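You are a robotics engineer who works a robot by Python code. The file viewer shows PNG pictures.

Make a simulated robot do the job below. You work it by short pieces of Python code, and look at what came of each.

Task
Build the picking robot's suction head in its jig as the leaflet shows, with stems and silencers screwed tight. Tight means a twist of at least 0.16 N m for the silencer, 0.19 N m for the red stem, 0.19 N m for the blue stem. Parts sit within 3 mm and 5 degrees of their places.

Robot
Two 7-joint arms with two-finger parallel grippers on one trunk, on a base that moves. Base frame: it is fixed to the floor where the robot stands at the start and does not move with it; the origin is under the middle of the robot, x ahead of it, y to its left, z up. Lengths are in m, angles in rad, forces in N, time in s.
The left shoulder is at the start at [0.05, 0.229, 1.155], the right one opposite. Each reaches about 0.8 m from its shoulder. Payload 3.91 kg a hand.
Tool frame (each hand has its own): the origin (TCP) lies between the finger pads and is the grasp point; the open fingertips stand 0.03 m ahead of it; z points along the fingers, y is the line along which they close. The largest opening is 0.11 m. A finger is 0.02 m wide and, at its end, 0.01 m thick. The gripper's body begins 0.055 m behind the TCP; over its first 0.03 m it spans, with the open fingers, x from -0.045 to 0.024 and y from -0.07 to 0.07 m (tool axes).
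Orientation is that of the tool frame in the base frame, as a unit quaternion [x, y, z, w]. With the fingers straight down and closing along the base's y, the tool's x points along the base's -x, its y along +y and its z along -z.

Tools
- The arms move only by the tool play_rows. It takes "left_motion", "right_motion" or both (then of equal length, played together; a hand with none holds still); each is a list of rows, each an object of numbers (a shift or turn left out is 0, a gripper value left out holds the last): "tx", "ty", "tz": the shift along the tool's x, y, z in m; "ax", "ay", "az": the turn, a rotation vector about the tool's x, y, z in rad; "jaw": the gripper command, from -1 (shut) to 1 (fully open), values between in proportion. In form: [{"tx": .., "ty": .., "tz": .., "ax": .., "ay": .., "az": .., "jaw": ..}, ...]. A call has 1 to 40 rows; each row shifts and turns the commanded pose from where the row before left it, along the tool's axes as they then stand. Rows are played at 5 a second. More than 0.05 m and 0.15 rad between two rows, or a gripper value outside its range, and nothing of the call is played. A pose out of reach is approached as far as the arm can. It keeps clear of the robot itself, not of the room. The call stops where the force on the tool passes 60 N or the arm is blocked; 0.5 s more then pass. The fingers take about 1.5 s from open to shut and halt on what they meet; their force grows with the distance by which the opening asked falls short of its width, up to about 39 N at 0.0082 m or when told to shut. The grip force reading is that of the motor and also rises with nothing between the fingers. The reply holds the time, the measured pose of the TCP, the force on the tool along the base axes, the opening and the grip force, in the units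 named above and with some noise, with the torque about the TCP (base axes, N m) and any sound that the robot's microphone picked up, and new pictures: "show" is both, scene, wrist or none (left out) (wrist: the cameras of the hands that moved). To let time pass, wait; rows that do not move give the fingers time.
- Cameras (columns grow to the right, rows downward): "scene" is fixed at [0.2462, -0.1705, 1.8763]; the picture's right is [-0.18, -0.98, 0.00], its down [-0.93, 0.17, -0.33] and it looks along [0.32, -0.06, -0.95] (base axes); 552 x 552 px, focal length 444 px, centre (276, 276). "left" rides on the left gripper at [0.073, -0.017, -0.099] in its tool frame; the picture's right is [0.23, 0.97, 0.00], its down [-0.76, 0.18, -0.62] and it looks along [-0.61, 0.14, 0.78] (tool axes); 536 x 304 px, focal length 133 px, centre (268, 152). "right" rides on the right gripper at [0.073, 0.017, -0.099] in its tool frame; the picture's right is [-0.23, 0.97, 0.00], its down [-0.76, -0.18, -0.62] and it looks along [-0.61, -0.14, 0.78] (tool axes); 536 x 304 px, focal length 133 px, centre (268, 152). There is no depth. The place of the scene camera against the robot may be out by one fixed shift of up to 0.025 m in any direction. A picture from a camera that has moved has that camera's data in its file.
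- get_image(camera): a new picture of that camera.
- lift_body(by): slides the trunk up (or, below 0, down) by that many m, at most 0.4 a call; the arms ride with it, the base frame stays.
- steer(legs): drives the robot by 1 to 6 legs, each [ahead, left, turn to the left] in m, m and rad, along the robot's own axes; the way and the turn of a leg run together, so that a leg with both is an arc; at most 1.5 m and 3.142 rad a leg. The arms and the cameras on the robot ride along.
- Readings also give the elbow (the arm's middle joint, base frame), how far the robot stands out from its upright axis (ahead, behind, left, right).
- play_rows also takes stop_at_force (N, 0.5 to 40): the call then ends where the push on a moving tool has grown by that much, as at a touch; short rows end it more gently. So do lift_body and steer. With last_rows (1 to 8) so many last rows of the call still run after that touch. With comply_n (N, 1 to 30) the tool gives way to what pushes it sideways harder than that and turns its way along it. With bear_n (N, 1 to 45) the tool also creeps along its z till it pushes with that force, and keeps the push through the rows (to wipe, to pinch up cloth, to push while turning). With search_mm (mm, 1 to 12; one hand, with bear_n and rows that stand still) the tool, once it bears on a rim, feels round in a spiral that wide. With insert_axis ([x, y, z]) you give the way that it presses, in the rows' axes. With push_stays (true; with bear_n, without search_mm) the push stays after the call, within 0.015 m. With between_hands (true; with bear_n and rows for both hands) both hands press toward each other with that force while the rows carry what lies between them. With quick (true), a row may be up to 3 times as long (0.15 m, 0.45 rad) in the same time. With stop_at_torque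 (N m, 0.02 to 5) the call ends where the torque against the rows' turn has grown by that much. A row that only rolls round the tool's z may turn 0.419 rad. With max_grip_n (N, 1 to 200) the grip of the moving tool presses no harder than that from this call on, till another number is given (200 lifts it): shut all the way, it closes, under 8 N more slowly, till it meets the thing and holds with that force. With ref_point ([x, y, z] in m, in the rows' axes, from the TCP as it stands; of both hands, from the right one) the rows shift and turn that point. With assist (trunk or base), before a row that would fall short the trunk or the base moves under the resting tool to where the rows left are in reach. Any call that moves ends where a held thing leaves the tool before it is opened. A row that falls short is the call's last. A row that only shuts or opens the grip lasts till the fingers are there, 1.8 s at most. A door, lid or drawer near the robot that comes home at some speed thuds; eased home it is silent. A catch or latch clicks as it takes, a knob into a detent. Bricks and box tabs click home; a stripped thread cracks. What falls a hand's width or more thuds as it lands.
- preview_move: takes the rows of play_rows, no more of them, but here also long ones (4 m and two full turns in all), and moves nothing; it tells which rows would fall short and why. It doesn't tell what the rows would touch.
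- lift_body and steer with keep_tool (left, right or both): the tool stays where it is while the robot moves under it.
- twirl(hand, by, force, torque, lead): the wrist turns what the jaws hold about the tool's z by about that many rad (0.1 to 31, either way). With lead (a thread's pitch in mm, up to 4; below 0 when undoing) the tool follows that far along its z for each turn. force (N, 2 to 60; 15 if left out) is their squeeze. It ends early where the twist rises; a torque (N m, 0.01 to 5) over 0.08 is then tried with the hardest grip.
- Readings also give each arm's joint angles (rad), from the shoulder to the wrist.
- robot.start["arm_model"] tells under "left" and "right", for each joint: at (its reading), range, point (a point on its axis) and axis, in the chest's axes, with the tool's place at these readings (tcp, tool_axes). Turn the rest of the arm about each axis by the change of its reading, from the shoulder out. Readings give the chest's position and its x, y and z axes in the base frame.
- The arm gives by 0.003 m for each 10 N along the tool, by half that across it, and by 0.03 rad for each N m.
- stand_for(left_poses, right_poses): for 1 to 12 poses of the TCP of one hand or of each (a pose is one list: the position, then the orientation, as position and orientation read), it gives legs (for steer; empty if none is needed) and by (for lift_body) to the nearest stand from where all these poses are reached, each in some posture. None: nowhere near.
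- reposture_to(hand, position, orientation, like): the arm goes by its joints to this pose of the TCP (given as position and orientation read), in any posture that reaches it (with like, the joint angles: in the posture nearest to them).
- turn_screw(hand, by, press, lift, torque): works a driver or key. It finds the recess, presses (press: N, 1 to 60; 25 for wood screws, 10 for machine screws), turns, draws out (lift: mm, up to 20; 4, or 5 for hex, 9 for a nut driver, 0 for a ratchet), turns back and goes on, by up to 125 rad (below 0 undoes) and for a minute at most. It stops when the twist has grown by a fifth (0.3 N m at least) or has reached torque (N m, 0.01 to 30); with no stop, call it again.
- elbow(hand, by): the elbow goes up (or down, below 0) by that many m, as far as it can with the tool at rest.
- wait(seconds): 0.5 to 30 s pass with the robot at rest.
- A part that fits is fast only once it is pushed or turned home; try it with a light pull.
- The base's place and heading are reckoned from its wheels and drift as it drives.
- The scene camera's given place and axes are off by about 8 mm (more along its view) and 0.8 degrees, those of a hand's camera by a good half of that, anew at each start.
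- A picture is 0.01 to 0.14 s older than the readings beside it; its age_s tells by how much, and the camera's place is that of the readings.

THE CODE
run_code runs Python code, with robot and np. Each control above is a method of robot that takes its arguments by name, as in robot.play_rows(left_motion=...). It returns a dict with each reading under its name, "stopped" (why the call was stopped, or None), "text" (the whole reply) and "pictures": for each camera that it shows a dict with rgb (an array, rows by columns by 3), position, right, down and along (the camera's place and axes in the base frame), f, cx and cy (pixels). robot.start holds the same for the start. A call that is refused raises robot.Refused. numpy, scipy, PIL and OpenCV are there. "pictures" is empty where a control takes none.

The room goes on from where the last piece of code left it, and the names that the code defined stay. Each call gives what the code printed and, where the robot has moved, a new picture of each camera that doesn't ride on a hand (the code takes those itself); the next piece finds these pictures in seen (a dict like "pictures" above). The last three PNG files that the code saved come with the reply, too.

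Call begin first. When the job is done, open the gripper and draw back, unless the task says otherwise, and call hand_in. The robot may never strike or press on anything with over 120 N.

Request:
begin()

```text
The code runs in /workdir/runs/start0.
clock: 0.0
left_position: [0.3968, 0.1295, 1.0698]
left_orientation: [-0.001, 1.0, 0.0, 0.0]
left_ft_force: [-0.8, -0.4, 0.1]
left_torque: [0.0, -0.01, 0.01]
left_finger_gap: 0.1101
left_finger_force: 0.0
left_joint angles: [1.691, 0.67, -1.363, 1.951, -1.375, 1.794, -1.827]
left_elbow: [0.3054, 0.4071, 1.1884]
right_position: [0.3093, -0.1692, 1.1143]
right_orientation: [-0.001, 1.0, 0.0, 0.0]
right_ft_force: [0.3, -0.7, 1.0]
right_torque: [0.03, 0.01, 0.01]
right_finger_gap: 0.1102
right_finger_force: 0.0
right_joint angles: [1.642, 0.808, -1.068, 2.227, -1.169, 1.967, -1.627]
right_elbow: [0.2765, -0.442, 1.1822]
trunk travel left (down, up): [-0.375, 0.128]
robot x, y, heading: [-0.0008, -0.0001, -0.001]
stands out: [0.441, 0.295, 0.47, 0.51]
chest position: [-0.0001, 0.0009, 1.1554]
chest axes: [[1.0, 0.0, 0.0], [0.0, 1.0, 0.0], [0.0, 0.0, 1.0]]
at 0 s; pictures: scene
```

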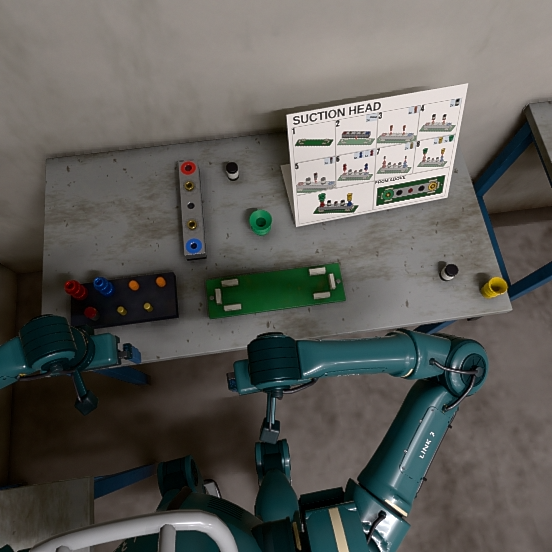

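```python
from PIL import Image
import numpy as np
print(robot.start.keys())
print(robot.start['arm_model'])
def save(p,name,s=2,crop=None):
    im=Image.fromarray(p['rgb'] if isinstance(p,dict) else p)
    if crop: im=im.crop(crop)
    im=im.resize((int(im.width*s),int(im.height*s)),Image.LANCZOS); im.save(name)
p=robot.start['pictures']['scene']
print({k:v for k,v in p.items() if k!='rgb'})
save(p,'leaf.png',6,(275,75,480,235))
save(p,'parts.png',4,(40,140,370,345))
l=robot.get_image(camera='left'); r=robot.get_image(camera='right')
print(l['text'])
save(np.vstack([l['pictures']['left']['rgb'],r['pictures']['right']['rgb']]),'hands.png',2)
```

```text
dict_keys(['stopped', 'text', 'clock', 'left_position', 'left_orientation', 'left_ft_force', 'left_torque', 'left_finger_gap', 'left_finger_force', 'left_joint angles', 'left_elbow', 'right_position', 'right_orientation', 'right_ft_force', 'right_torque', 'right_finger_gap', 'right_finger_force', 'right_joint angles', 'right_elbow', 'trunk travel left (down, up)', 'robot x, y, heading', 'stands out', 'chest position', 'chest axes', 'pictures', 'arm_model'])
{'left': {'at': [1.69105, 0.67056, -1.36397, 1.95163, -1.37462, 1.7942, -1.82806], 'range': [[-1.15192, 2.96706], [-0.40143, 2.56563], [-2.56563, 2.56563], [0.03491, 2.51327], [-2.86234, 2.86234], [-2.00713, 2.00713], [-3.00197, 3.00197]], 'point': [[0.05, 0.1646, 0.0], [0.05, 0.229, 0.0], [0.1223, 0.2868, 0.0087], [0.3027, 0.4063, 0.0347], [0.3453, 0.3216, 0.0598], [0.396, 0.1293, 0.1051], [0.396, 0.1293, 0.0501]], 'axis': [[0.0, -1.0, 0.0], [-0.1199, 0.0, 0.9928], [-0.7778, -0.6214, -0.094], [0.2441, -0.1609, -0.9563], [-0.2485, 0.9428, -0.2221], [0.967, 0.2549, 0.0], [-0.0002, 0.0005, 1.0]], 'slides': [False, False, False, False, False, False, False], 'tcp': [0.396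, 0.1292, -0.0849], 'tool_axes': [[-1.0, -0.0005, -0.0002], [-0.0005, 1.0, -0.0005], [0.0002, -0.0005, -1.0]]}, 'right': {'at': [1.64288, 0.80791, -1.06901, 2.22774, -1.16972, 1.96664, -1.62734], 'range': [[-1.15192, 2.96706], [-0.40143, 2.56563], [-2.56563, 2.56563], [0.03491, 2.51327], [-2.86234, 2.86234], [-2.00713, 2.00713], [-3.00197, 3.00197]], 'point': [[0.05, -0.1646, 0.0], [0.05, -0.229, 0.0], [0.1141, -0.2962, 0.0046], [0.2756, -0.441, 0.0259], [0.2988, -0.3566, 0.0702], [0.3095, -0.1687, 0.1488], [0.3095, -0.1687, 0.0938]], 'axis': [[0.0, -1.0, 0.0], [0.072, 0.0, -0.9974], [0.6892, -0.7229, 0.0497], [-0.4099, -0.3324, 0.8494], [0.0521, 0.9212, 0.3857], [-0.9984, 0.0565, 0.0], [0.0, 0.0001, -1.0]], 'slides': [False, False, False, False, False, False, False], 'tcp': [0.3095, -0.1687, -0.0412], 'tool_axes': [[-1.0, 0.0001, 0.0], [0.0001, 1.0, 0.0001], [0.0, 0.0001, -1.0]]}}
{'position': array([ 0.2462, -0.1705,  1.8763]), 'right': array([-0.1787, -0.9839,  0.    ]), 'down': array([-0.9305,  0.169 , -0.325 ]), 'along': array([ 0.3197, -0.0581, -0.9457]), 'f': 444.2, 'cx': 276.0, 'cy': 276.0, 'age_s': 0.089}
taken
at 0 s; pictures: leaf.png, parts.png, hands.png
```

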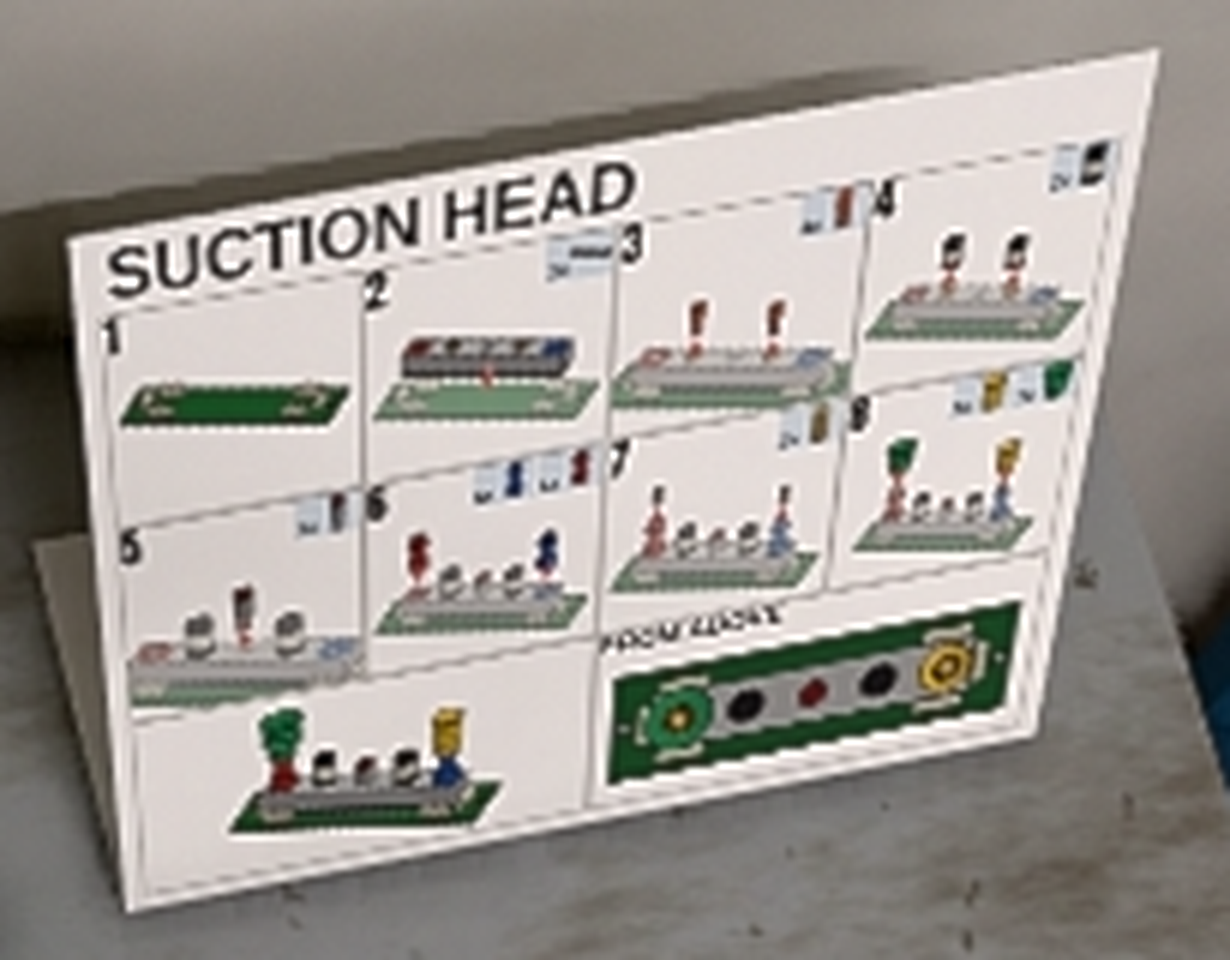

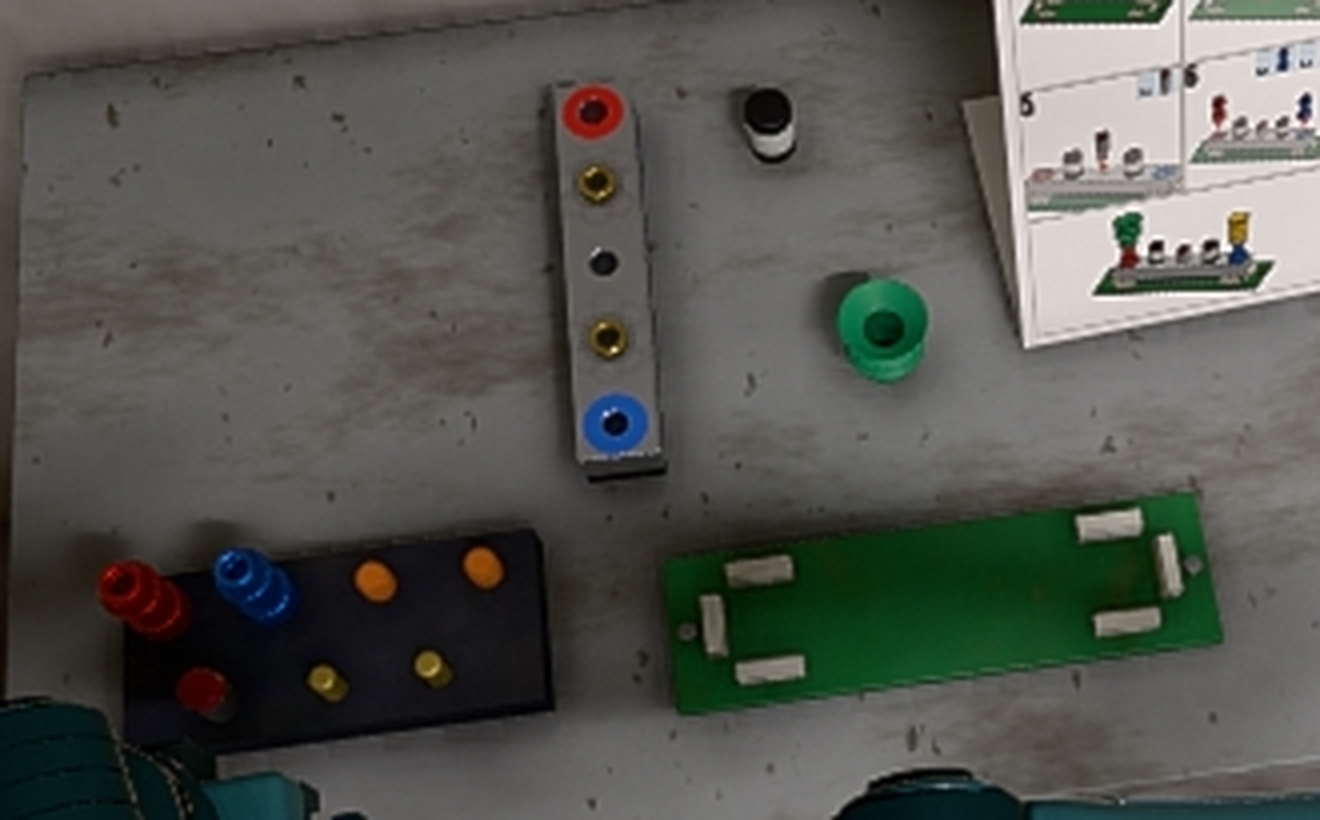

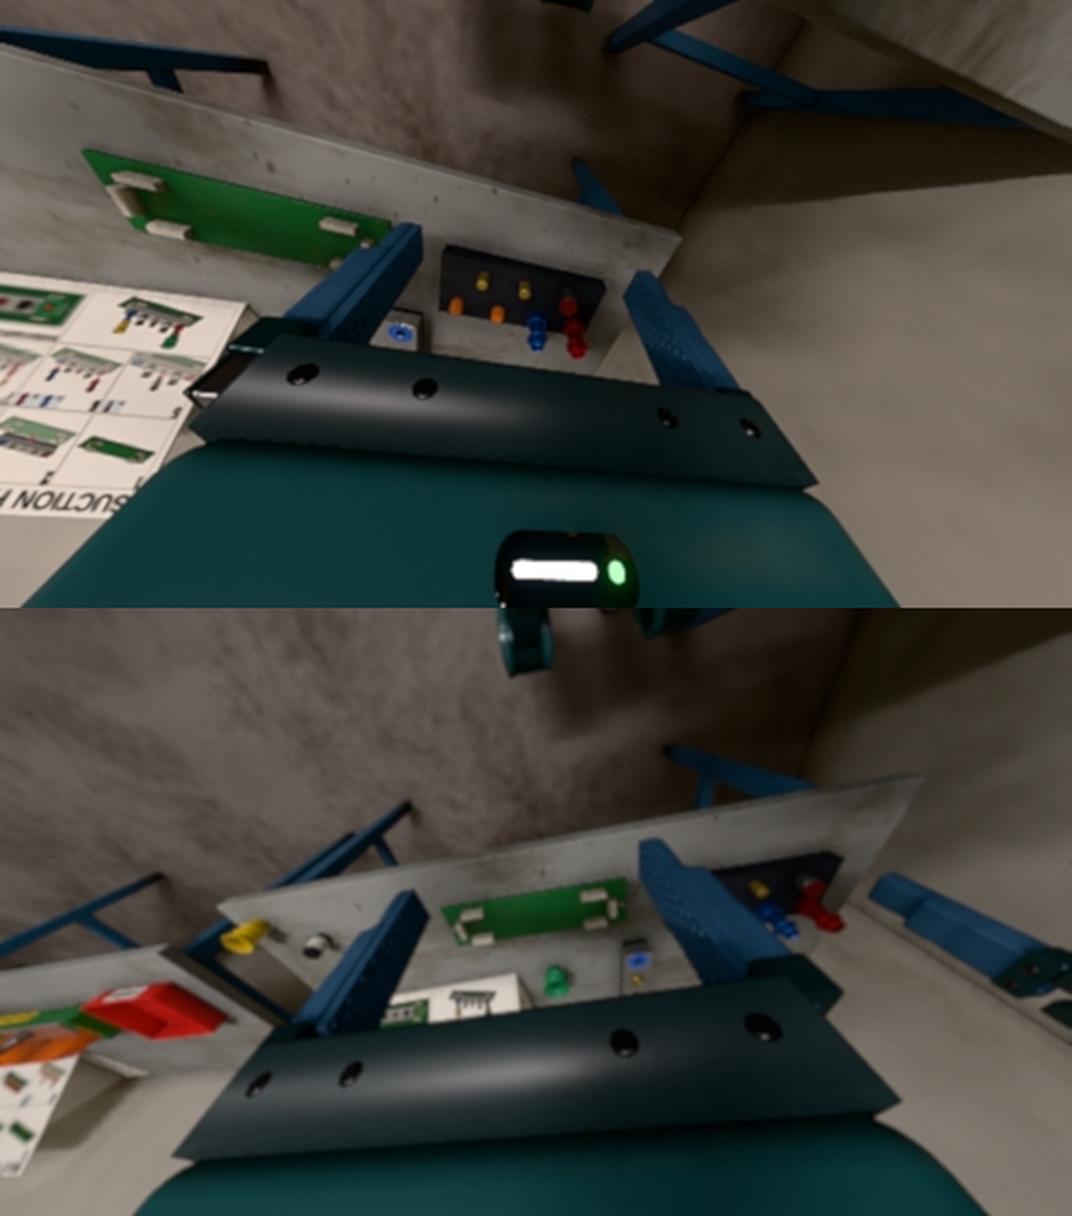

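```python
from scipy.spatial.transform import Rotation as Rot
import cv2, time
def ray(p,u,v):
    d=np.array(p['along'])+np.array(p['right'])*(u-p['cx'])/p['f']+np.array(p['down'])*(v-p['cy'])/p['f']
    return np.array(p['position']),d/np.linalg.norm(d)
def onz(p,u,v,z):
    o,d=ray(p,u,v); return o+d*(z-o[2])/d[2]
def proj(p,X):
    d=np.array(X)-np.array(p['position']); z=d@np.array(p['along'])
    return np.array([p['cx']+p['f']*(d@np.array(p['right']))/z,p['cy']+p['f']*(d@np.array(p['down']))/z])
def tri(obs):
    A=np.zeros((3,3));b=np.zeros(3)
    for p,u,v in obs:
        o,d=ray(p,u,v);M=np.eye(3)-np.outer(d,d);A+=M;b+=M@o
    X=np.linalg.solve(A,b)
    return X,[np.round(proj(p,X)-[u,v],1) for p,u,v in obs]
np.set_printoptions(precision=4,suppress=True,linewidth=160)
S0=p; L0=l['pictures']['left']; R0=r['pictures']['right']
print({k:v for k,v in L0.items() if k!='rgb'})
print(tri([(S0,193.75,245.75),(L0,201,166),(R0,319,176.5)]))
# jig corners
print(tri([(S0,40+1222/4,140+640/4),(L0,82/2,150/2),(R0,442/2,(908-608)/2)]))
print(tri([(S0,40+680/4,140+714/4),(R0,626/2,(879-608)/2)]))
print(tri([(S0,40+553/4,140+708/4),(L0,445/2,245/2)]))
print(tri([(S0,511,310),(R0,218/2,(906-608)/2)]))
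save(S0,'scene.png',2.5)
```

```text
{'position': array([0.3235, 0.1115, 1.1701]), 'right': array([-0.2284,  0.9735, -0.0006]), 'down': array([0.7614, 0.179 , 0.6229]), 'along': array([ 0.6067,  0.1418, -0.7822]), 'f': 133.2, 'cx': 268.0, 'cy': 152.0, 'age_s': 0.022}
(array([ 0.7119, -0.042 ,  0.8296]), [array([-0.1,  2.2]), array([1. , 1.6]), array([-1.4,  0.2])])
(array([ 0.5038, -0.3977,  0.8087]), [array([1.9, 3.7]), array([3.5, 2.4]), array([0.4, 1.4])])
(array([ 0.5343, -0.0485,  0.7765]), [array([-1.7,  0.9]), array([-1.2,  0.5])])
(array([0.5442, 0.0193, 0.7891]), [array([1.9, 2.2]), array([1. , 2.2])])
(array([ 0.4026, -0.7884,  0.8202]), [array([2.5, 4.2]), array([3.3, 2.2])])
at 0 s; pictures: scene.png
```

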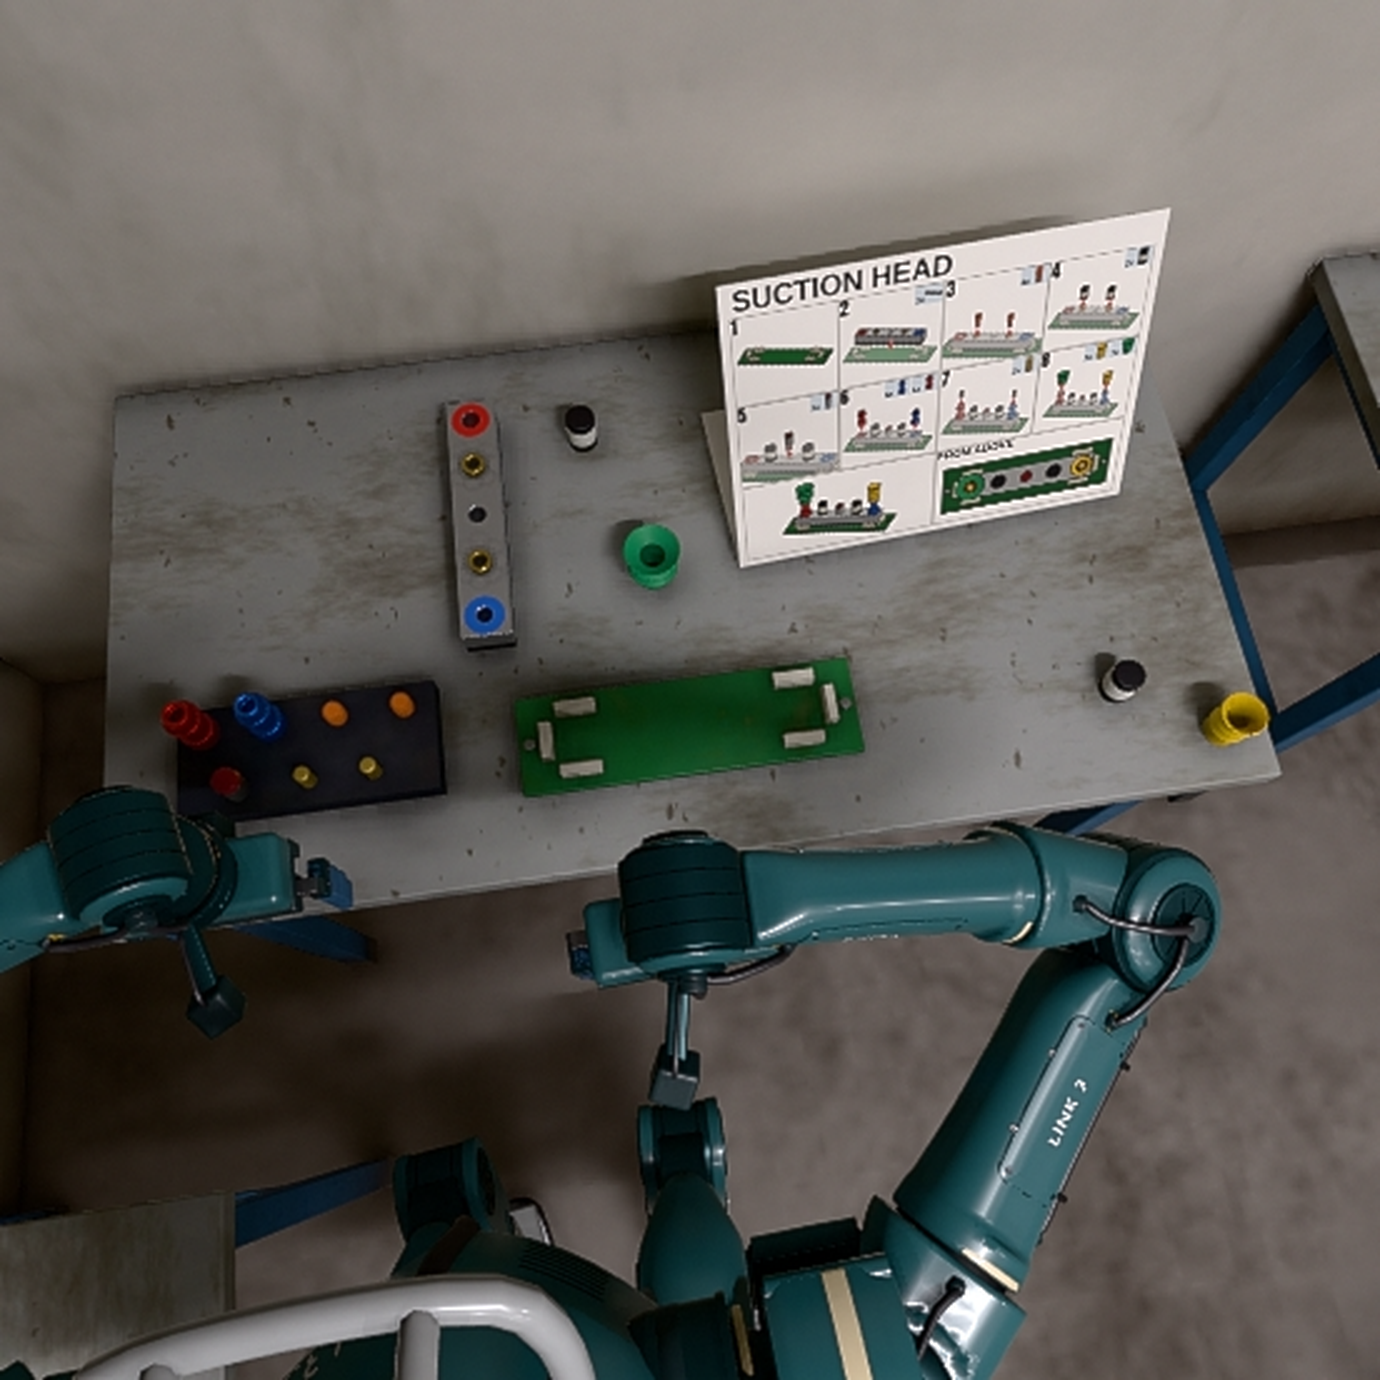

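```python
zt=0.79
def sp(u,v,z): return onz(S0,u/2.5,v/2.5,z)
for n,u,v,z in [('tFL',330,913,zt),('tFR',1280,775,zt),('tBL',117,397,zt),('tL',105,780,zt),('tBR?',1160,380,zt),('red ring',470,420,zt+.03),('blue ring',484,614,zt+.03),('sil1 top',579,418,zt+.05),('sil2 top',1128,674,zt+.05),('green top',652,550,zt+.06),('yellow top',1244,713,zt+.06),
 ('jigFL',524,796,zt),('jigFR',865,751,zt),('jigBL',516,698,zt),('jigBR',848,658,zt),('leafBL',740,567,zt),('leafBR',1118,493,zt),('redstem',178,716,zt+.09),('orange2',401,703,zt+.05)]:
    print(n,sp(u,v,z))
print(tri([(S0,1118/2.5,493/2.5),(S0,1118/2.5+1e-3,493/2.5)]) if 0 else '')
print(robot.stand_for(left_poses=[[0.95,-0.0,0.85,0,1,0,0],[0.56,0.2,0.85,0,1,0,0],[0.56,-0.2,0.85,0,1,0,0]]))
```

```text
tFL [0.4512 0.1463 0.79  ]
tFR [ 0.418  -0.8061  0.79  ]
tBL [1.0767 0.3411 0.79  ]
tL [0.6244 0.3591 0.79  ]
tBR? [ 0.8863 -0.8333  0.79  ]
red ring [ 0.9547 -0.0538  0.82  ]
blue ring [ 0.7226 -0.0414  0.82  ]
sil1 top [ 0.9228 -0.1719  0.84  ]
sil2 top [ 0.5354 -0.6645  0.84  ]
green top [ 0.7489 -0.2224  0.85  ]
yellow top [ 0.4739 -0.7582  0.85  ]
jigFL [ 0.5327 -0.0536  0.79  ]
jigFR [ 0.5173 -0.4003  0.79  ]
jigBL [ 0.6369 -0.059   0.79  ]
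jigBR [ 0.6187 -0.406   0.79  ]
leafBL [ 0.7414 -0.3151  0.79  ]
leafBR [ 0.7549 -0.7421  0.79  ]
redstem [0.6437 0.247  0.88  ]
orange2 [0.634  0.0477 0.84  ]

{'stopped': None, 'text': 'legs: [[0.225, -0.15, 0.0], [0.0, 0.0, -0.524]]\nby: -0.1', 'legs': [[0.225, -0.15, 0.0], [0.0, 0.0, -0.524]], 'by': -0.1, 'pictures': {}}
at 0 s; pictures: scene
```

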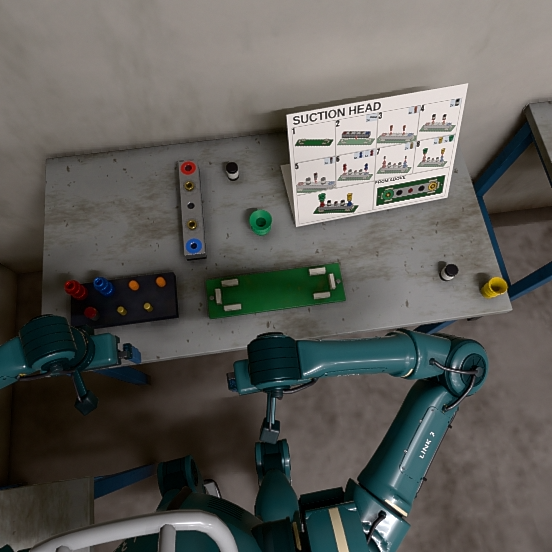

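```python
print(sp(365,945,0),sp(1050,825,0),sp(380,1170,0),sp(235,1195,0.79),sp(1310,265,0.79))
print(tri([(S0,365/2.5,950/2.5),(R0,668/2,(749-608)/2),(L0,577/2,162/2)]))
print(tri([(R0,410/2,(805-608)/2),(L0,268/2,66/2)]))
# leaflet PnP
K=np.array([[S0['f'],0,276],[0,S0['f'],276],[0,0,1]])
ip=np.array([[716,286],[1170,209],[1118,493],[740,567]])/2.5
op=np.array([[0,0,0],[.42,0,0],[.42,.297,0],[0,.297,0]],float)
ok,rv,tv=cv2.solvePnP(op,ip,K,None,flags=cv2.SOLVEPNP_IPPE)
Rc=np.array([S0['right'],S0['down'],S0['along']]).T
W=(Rc@(cv2.Rodrigues(rv)[0]@op.T+tv)).T+S0['position']; print(W)
print(cv2.projectPoints(op,rv,tv,K,None)[0].reshape(-1,2)-ip)
for i in range(4):
    w=robot.wait(seconds=0.5); print(w['left_position'],w['left_orientation'],w['left_ft_force'],w['left_torque'])
print(w['text'])
```

```text
[0.5374 0.3235 0.    ] [ 0.5293 -0.8495  0.    ] [0.1899 0.3298 0.    ] [0.2162 0.2486 0.79  ] [ 1.0081 -1.0594  0.79  ]
(array([ 0.5122,  0.3266, -0.0237]), [array([1.4, 4.8]), array([-0.2,  1.4]), array([0.1, 1.7])])
(array([ 0.4675, -0.7961, -0.046 ]), [array([-0. , -0.2]), array([-0.1,  0.4])])
[[ 0.8793 -0.3091  1.0747]
 [ 0.8945 -0.7288  1.0686]
 [ 0.7439 -0.7305  0.8126]
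 [ 0.7288 -0.3108  0.8187]]
[[ 0.2363  0.1703]
 [-0.1674 -0.1832]
 [ 0.1517  0.1175]
 [-0.2086 -0.1048]]
[0.3969, 0.1295, 1.0697] [-0.001, 1.0, 0.0, 0.0] [0.1, -0.4, 0.0] [-0.01, -0.02, -0.01]
[0.3968, 0.1295, 1.0698] [-0.001, 1.0, 0.0, 0.0] [-0.1, 0.4, 0.3] [0.01, -0.02, -0.03]
[0.3968, 0.1295, 1.0698] [-0.001, 1.0, 0.0, 0.0] [0.2, 0.6, -0.1] [-0.01, -0.01, 0.01]
[0.3968, 0.1295, 1.0698] [-0.001, 1.0, 0.0, 0.0] [-0.2, 0.5, 0.0] [0.0, 0.02, 0.0]
clock: 2.0
left_position: [0.3968, 0.1295, 1.0698]
left_orientation: [-0.001, 1.0, 0.0, 0.0]
left_ft_force: [-0.2, 0.5, 0.0]
left_mean force: [-0.2, -0.32, 0.16]
left_torque: [0.0, 0.02, 0.0]
left_finger_gap: 0.1101
left_finger_force: 0.0
left_joint angles: [1.691, 0.67, -1.365, 1.951, -1.375, 1.794, -1.827]
left_elbow: [0.3054, 0.4071, 1.1884]
right_position: [0.3093, -0.1692, 1.1143]
right_orientation: [-0.001, 1.0, 0.0, 0.0]
right_ft_force: [0.5, -0.1, -0.6]
right_mean force: [0.24, -0.09, -0.28]
right_torque: [0.0, 0.01, 0.0]
right_finger_gap: 0.1102
right_finger_force: 0.1
right_joint angles: [1.642, 0.808, -1.068, 2.227, -1.169, 1.967, -1.627]
right_elbow: [0.2765, -0.442, 1.1822]
trunk travel left (down, up): [-0.375, 0.128]
robot x, y, heading: [-0.0008, -0.0001, -0.001]
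stands out: [0.441, 0.295, 0.47, 0.51]
chest position: [-0.0001, 0.0009, 1.1554]
chest axes: [[1.0, 0.0, 0.0], [0.0, 1.0, 0.0], [0.0, 0.0, 1.0]]
at 2 s; pictures: scene
```

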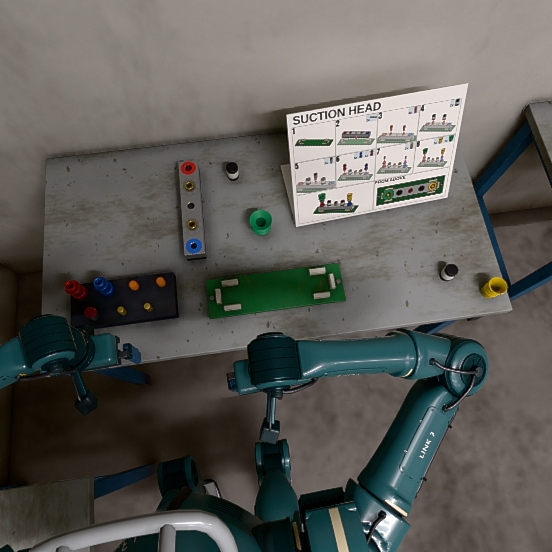

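```python
ST={'last':w}
def upd(r):
    if 'left_position' in r: ST['last']=r
    return r
def pose(h,r=None):
    r=r or ST['last']
    return np.array(r[h+'_position'],float),Rot.from_quat(r[h+'_orientation'])
RD=Rot.from_quat([0,1,0,0])
def down(yaw_deg=0,pitch_deg=0):
    # yaw about base z; pitch>0 tips fingers forward (toward yawed +x)
    return Rot.from_euler('z',yaw_deg,degrees=True)*Rot.from_euler('y',-pitch_deg,degrees=True)*RD
def mkrows(p0,R0,p1,R1,step=0.035,astep=0.12,jaw=None,nmin=1):
    dv=(R0.inv()*R1).as_rotvec(); d=np.array(p1)-p0
    n=max(nmin,int(np.ceil(np.linalg.norm(d)/step)),int(np.ceil(np.linalg.norm(dv)/astep)))
    rows=[];R=R0
    for i in range(n):
        t=R.inv().apply(d/n);a=dv/n
        row=dict(tx=float(t[0]),ty=float(t[1]),tz=float(t[2]),ax=float(a[0]),ay=float(a[1]),az=float(a[2]))
        if jaw is not None: row['jaw']=float(jaw)
        rows.append(row);R=R*Rot.from_rotvec(a)
    return rows
def brief(h,r):
    p,R=pose(h,r); z=R.apply([0,0,1]); x=R.apply([-1,0,0])
    print(h,'p',p,'z',np.round(z,3),'yaw %.1f'%np.degrees(np.arctan2(x[1],x[0])),'F',r.get(h+'_mean force',r[h+'_ft_force']),'T',r[h+'_torque'],'gap',r[h+'_finger_gap'],'gf',r[h+'_finger_force'],'stop',r['stopped'], *[ '%s=%s'%(k,r[k]) for k in r if 'sound' in k or 'heard' in k])
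def play(h,rows,q=False,**kw):
    for i in range(0,len(rows),40):
        r=upd(robot.play_rows(**{h+'_motion':rows[i:i+40]},**kw))
        if r['stopped']: break
    if not q: brief(h,r)
    return r
def move(h,p=None,R=None,jaw=None,step=0.035,astep=0.12,q=False,nmin=1,**kw):
    p0,R0=pose(h)
    if p is None:p=p0
    if R is None:R=R0
    return play(h,mkrows(p0,R0,p,R,step,astep,jaw,nmin),q=q,**kw)
def rel(h,d,**kw):
    return move(h,pose(h)[0]+np.array(d,float),**kw)
def prev(h,p,R):
    p0,R0=pose(h); print(robot.preview_move(**{h+'_motion':mkrows(p0,R0,p,R,0.1,0.3)})['text'])
def snap(h,n=1):
    ps=[robot.get_image(camera=h)['pictures'][h] for i in range(n)]
    p=dict(ps[-1]); p['rgb']=np.mean([x['rgb'] for x in ps],axis=0).round().astype(np.uint8)
    if h!='scene': p['tcp']=pose(h); p['hand']=h
    return p
r=upd(robot.steer(legs=[[0.18,-0.22,0]])); print(r['text'])
S1=r['pictures']['scene']; print({k:v for k,v in S1.items() if k!='rgb'})
```

```text
clock: 4.7
left_position: [0.5821, -0.0944, 1.0696]
left_orientation: [0.003, 1.0, -0.001, 0.0]
left_ft_force: [-0.1, -0.1, 0.8]
left_torque: [-0.01, 0.03, -0.01]
left_finger_gap: 0.1101
left_finger_force: 0.0
left_joint angles: [1.691, 0.67, -1.365, 1.951, -1.375, 1.794, -1.827]
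left_elbow: [0.4863, 0.1822, 1.1915]
right_position: [0.4941, -0.3923, 1.1139]
right_orientation: [0.003, 1.0, 0.001, 0.0]
right_ft_force: [-0.5, -0.1, 0.6]
right_torque: [0.0, 0.0, 0.0]
right_finger_gap: 0.1102
right_finger_force: 0.0
right_joint angles: [1.642, 0.808, -1.068, 2.227, -1.169, 1.967, -1.627]
right_elbow: [0.4602, -0.6639, 1.1812]
trunk travel left (down, up): [-0.375, 0.128]
robot x, y, heading: [0.1894, -0.223, 0.001]
stands out: [0.441, 0.295, 0.47, 0.51]
chest position: [0.1848, -0.2219, 1.155]
chest axes: [[1.0, -0.0061, 0.0004], [0.0061, 1.0, -0.0003], [-0.0004, 0.0003, 1.0]]
{'position': array([ 0.2462, -0.1705,  1.8763]), 'right': array([-0.1787, -0.9839,  0.    ]), 'down': array([-0.9305,  0.169 , -0.325 ]), 'along': array([ 0.3197, -0.0581, -0.9457]), 'f': 444.2, 'cx': 276.0, 'cy': 276.0, 'age_s': 0.09}
at 5 s; pictures: scene
```

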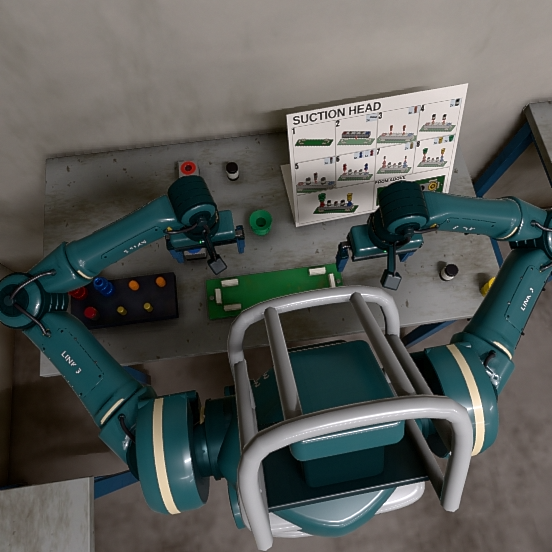

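```python
Wl=W.copy()
ex=(Wl[1]-Wl[0]);ex/=np.linalg.norm(ex); ey=(Wl[3]-Wl[0]);ey/=np.linalg.norm(ey); nl=np.cross(ey,ex); print(nl)
CAM={'left':np.array([0.073,-0.017,-0.099]),'right':np.array([0.073,0.017,-0.099])}
Rv=down(0,42)
def leafpose(a,b,d,Rv=Rv):
    c=Wl[0]+ex*a+ey*b+nl*d
    return c-Rv.apply(CAM['right'])
pp=leafpose(0.21,0.14,0.25); print(pp)
prev('right',pp,Rv)
```

```text
[-0.8613 -0.0385  0.5066]
[ 0.7211 -0.5464  1.0529]
every row is in reach
at 5 s; pictures: scene
```

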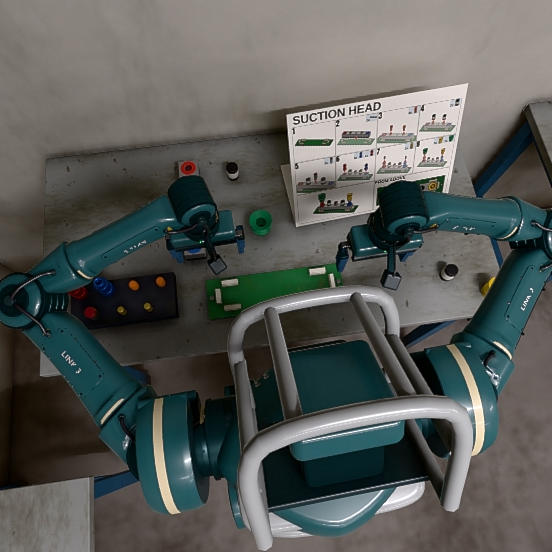

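```python
r=move('right',pp,Rv)
A=snap('right',3)
save(A['rgb'][::-1,::-1],'a.png',3)
```

```text
right p [ 0.7203 -0.5467  1.0535] z [ 0.667  0.    -0.745] yaw 0.0 F [0.6, -0.2, 0.5] T [0.02, -0.02, -0.01] gap 0.1102 gf 0.1 stop None
at 8 s; pictures: scene, a.png
```

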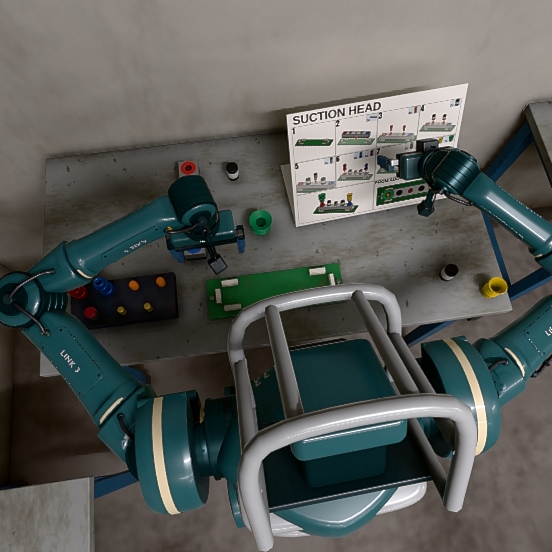

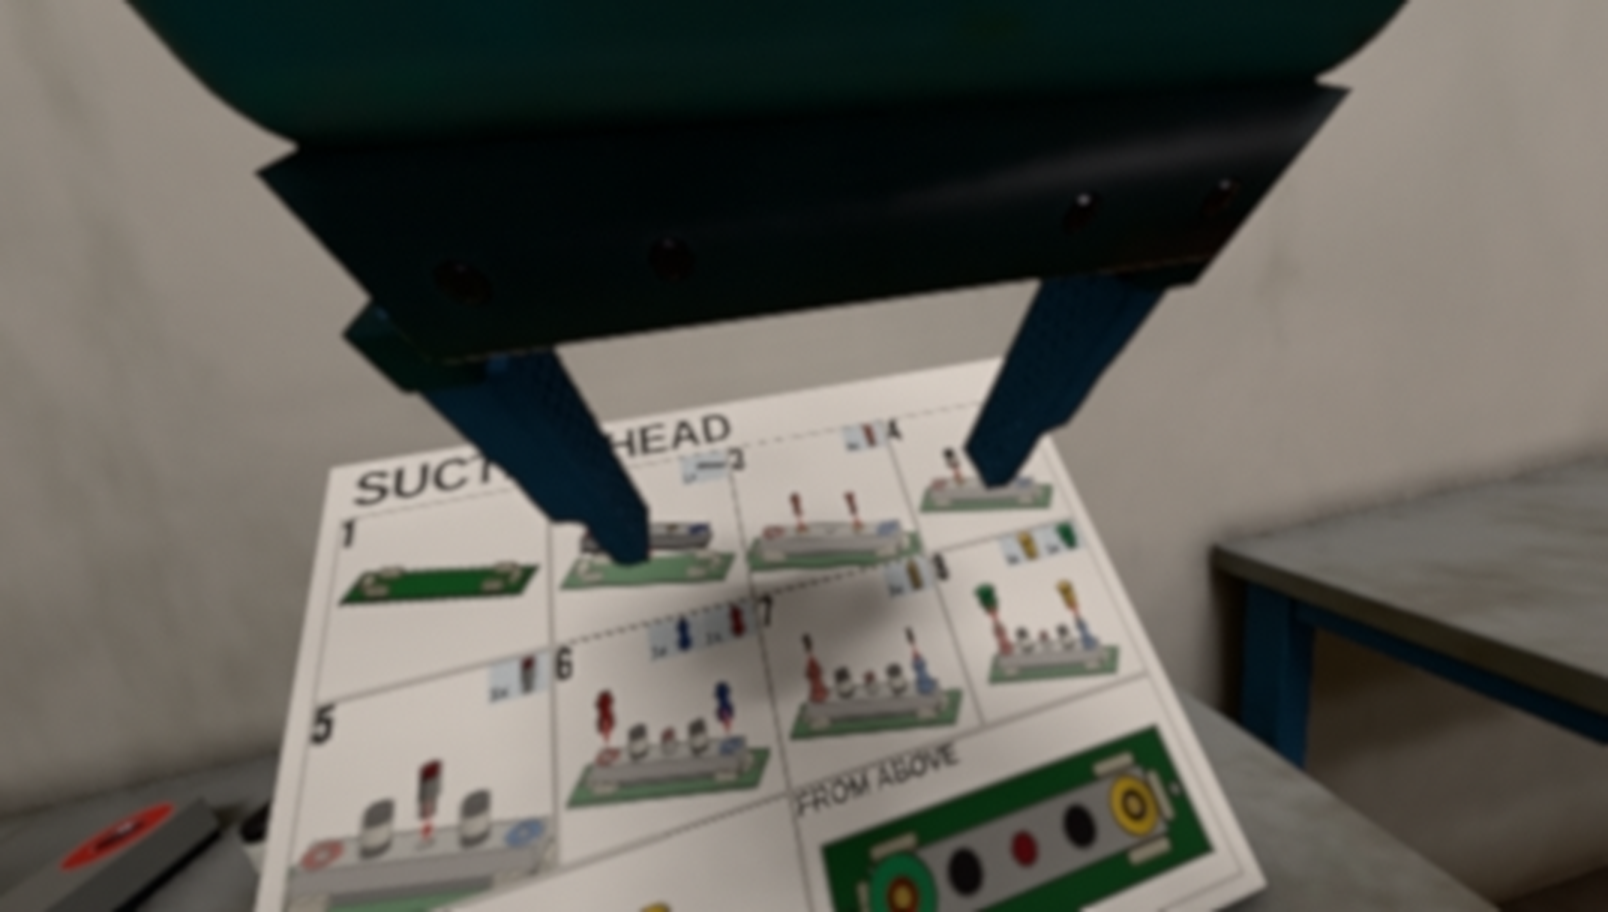

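```python
def rect(p,O,ex,ey,w,h,ppm):
    a,b=np.meshgrid(np.arange(int(w*ppm))/ppm,np.arange(int(h*ppm))/ppm)
    X=np.array(O)+a[...,None]*np.array(ex)+b[...,None]*np.array(ey)-np.array(p['position'])
    z=X@np.array(p['along']); u=p['cx']+p['f']*(X@np.array(p['right']))/z; v=p['cy']+p['f']*(X@np.array(p['down']))/z
    u[z<=0]=-10
    return cv2.remap(p['rgb'],(u-0.5).astype(np.float32),(v-0.5).astype(np.float32),cv2.INTER_CUBIC)
# check plane using hand cam
def hp(u,v): return (536-u/3,304-v/3)
cs=[tri([(A,*hp(*a)),(S0,b[0]/2.5,b[1]/2.5)]) for a,b in [((331,469),(716,286)),((1266,885),(1118,493))]]
print(cs); print([ (c[0]-Wl[0])@nl for c in cs])
Rv=down(0,58)
outs=[]
for a,b in [(0.26,0.10),(0.33,0.15),(0.11,0.16)]:
    r=move('right',leafpose(a,b,0.175,Rv),Rv)
    A=snap('right',4)
    outs.append(rect(A,Wl[0]+ex*(a-0.13)+ey*(b-0.09),ex,ey,0.26,0.14,5500))
for i,o in enumerate(outs): Image.fromarray(o).save(f'l{i}.png')
```

```text
[(array([ 0.8697, -0.3021,  1.0766]), [array([-5.3,  3.7]), array([-2.1,  3.6])]), (array([ 0.7059, -0.6981,  0.8656]), [array([10.3, 14.4]), array([0.1, 4.9])])]
[np.float64(0.00891242282599618), np.float64(0.05837282474585823)]
right p [ 0.8098 -0.5935  1.0832] z [ 0.849 -0.001 -0.528] yaw 0.3 F [0.3, -0.1, -0.4] T [-0.02, 0.05, 0.0] gap 0.1102 gf 0.0 stop None
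right p [ 0.7871 -0.6637  1.0387] z [ 0.851 -0.001 -0.525] yaw 0.3 F [-0.6, 0.2, 0.9] T [0.01, 0.0, 0.0] gap 0.1102 gf 0.0 stop None
right p [ 0.7742 -0.4438  1.0359] z [ 0.847  0.002 -0.531] yaw -0.6 F [-0.1, -0.6, 0.2] T [0.02, -0.03, -0.01] gap 0.1102 gf 0.1 stop None
at 12 s; pictures: scene, l0.png, l1.png, l2.png
```

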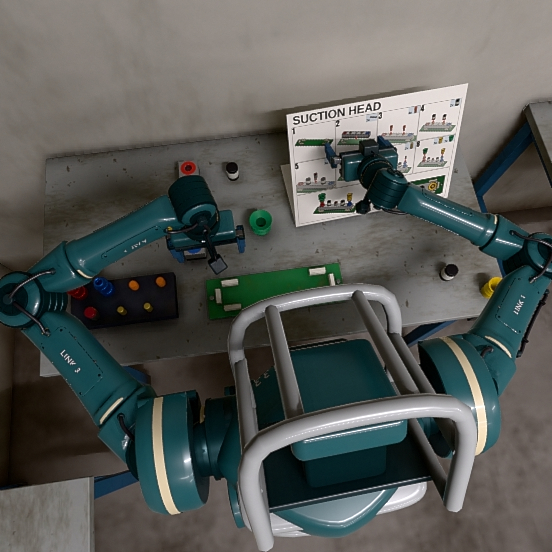

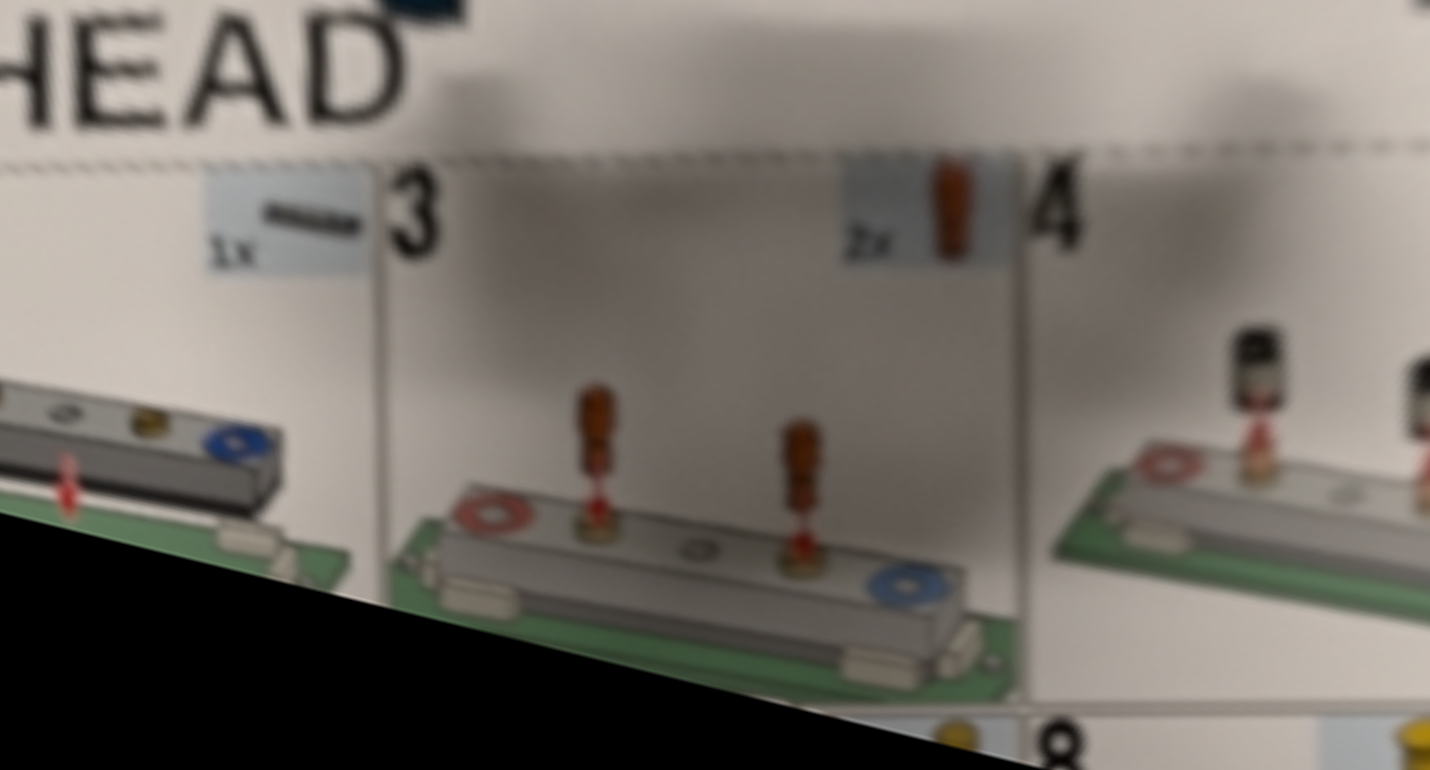

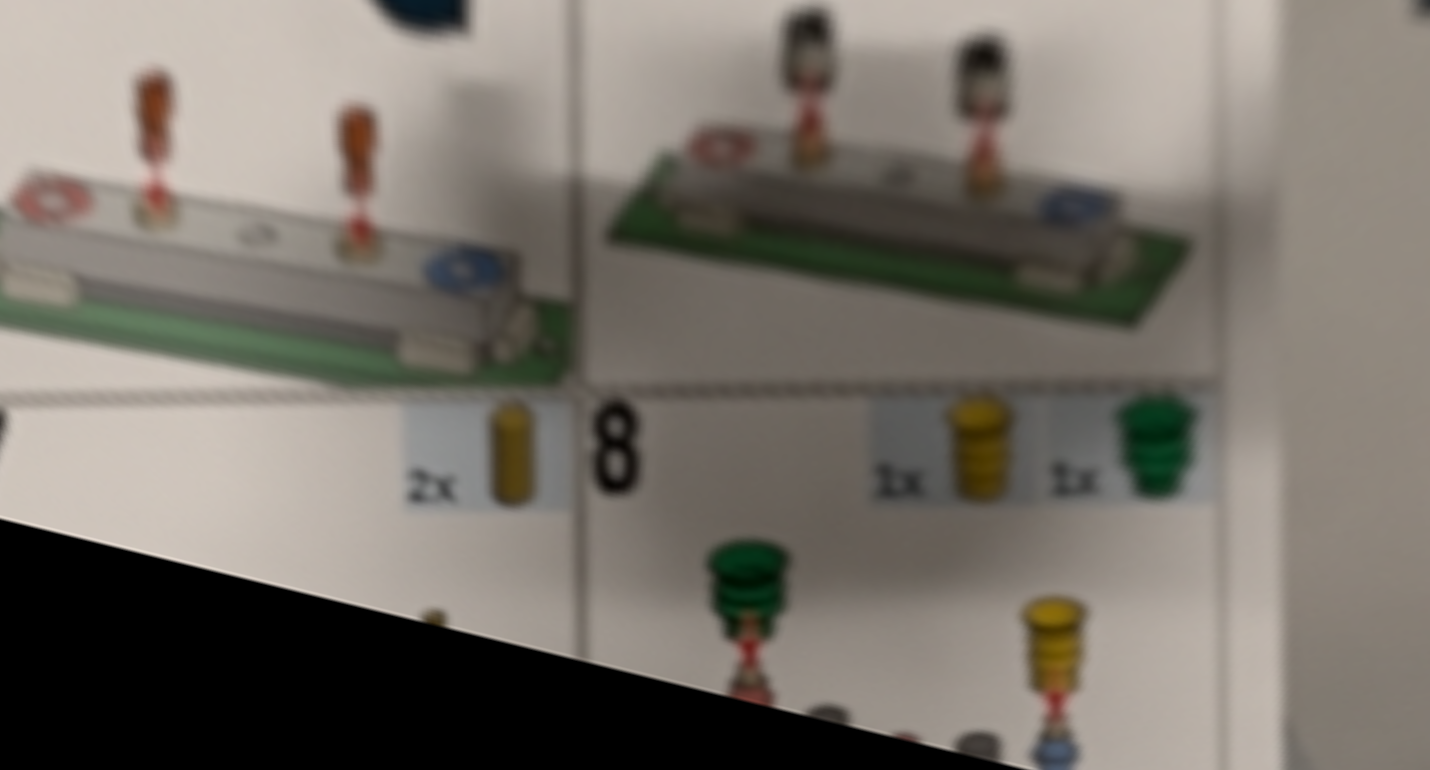

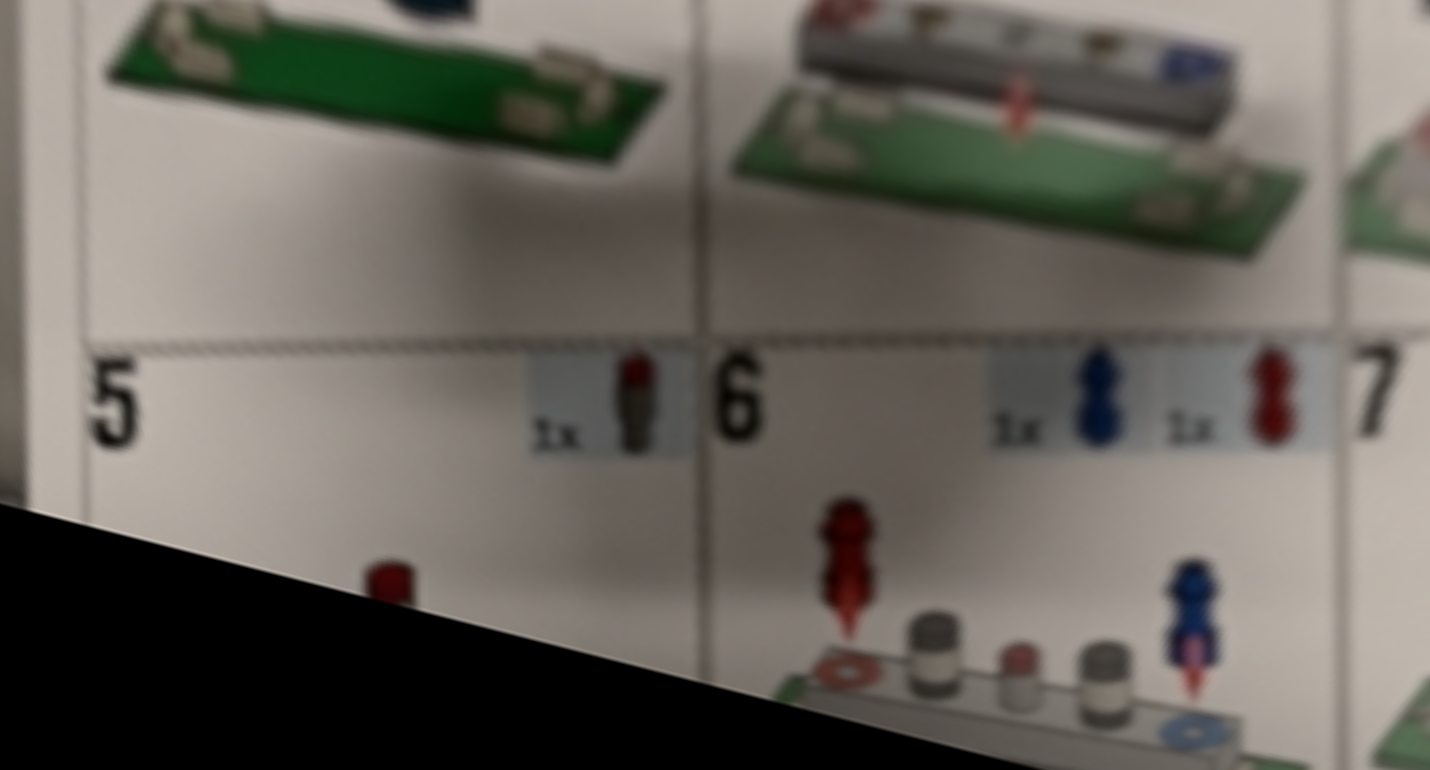

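```python
outs=[];LV=[]
for a,b in [(0.10,0.22),(0.31,0.22),(0.12,0.29)]:
    r=move('right',leafpose(a,b,0.175,Rv),Rv)
    A=snap('right',4);LV.append(A)
    outs.append(rect(A,Wl[0]+ex*(a-0.13)+ey*(b-0.11),ex,ey,0.26,0.14,5500))
for i,o in enumerate(outs): Image.fromarray(o).save(f'l{i}.png')
```

```text
right p [ 0.7444 -0.4367  0.9794] z [ 0.845 -0.004 -0.535] yaw 0.2 F [-0.3, -0.2, -0.4] T [0.03, 0.0, -0.01] gap 0.1102 gf 0.0 stop None
right p [ 0.7471 -0.6414  0.9768] z [ 0.849 -0.001 -0.528] yaw 0.3 F [0.3, -0.3, 0.8] T [-0.04, 0.01, -0.03] gap 0.1102 gf 0.1 stop None
right p [ 0.7194 -0.5018  0.9394] z [ 0.849  0.004 -0.529] yaw -0.5 F [0.0, 0.3, 0.4] T [0.02, -0.01, 0.0] gap 0.1102 gf 0.0 stop None
at 17 s; pictures: scene, l0.png, l1.png, l2.png
```

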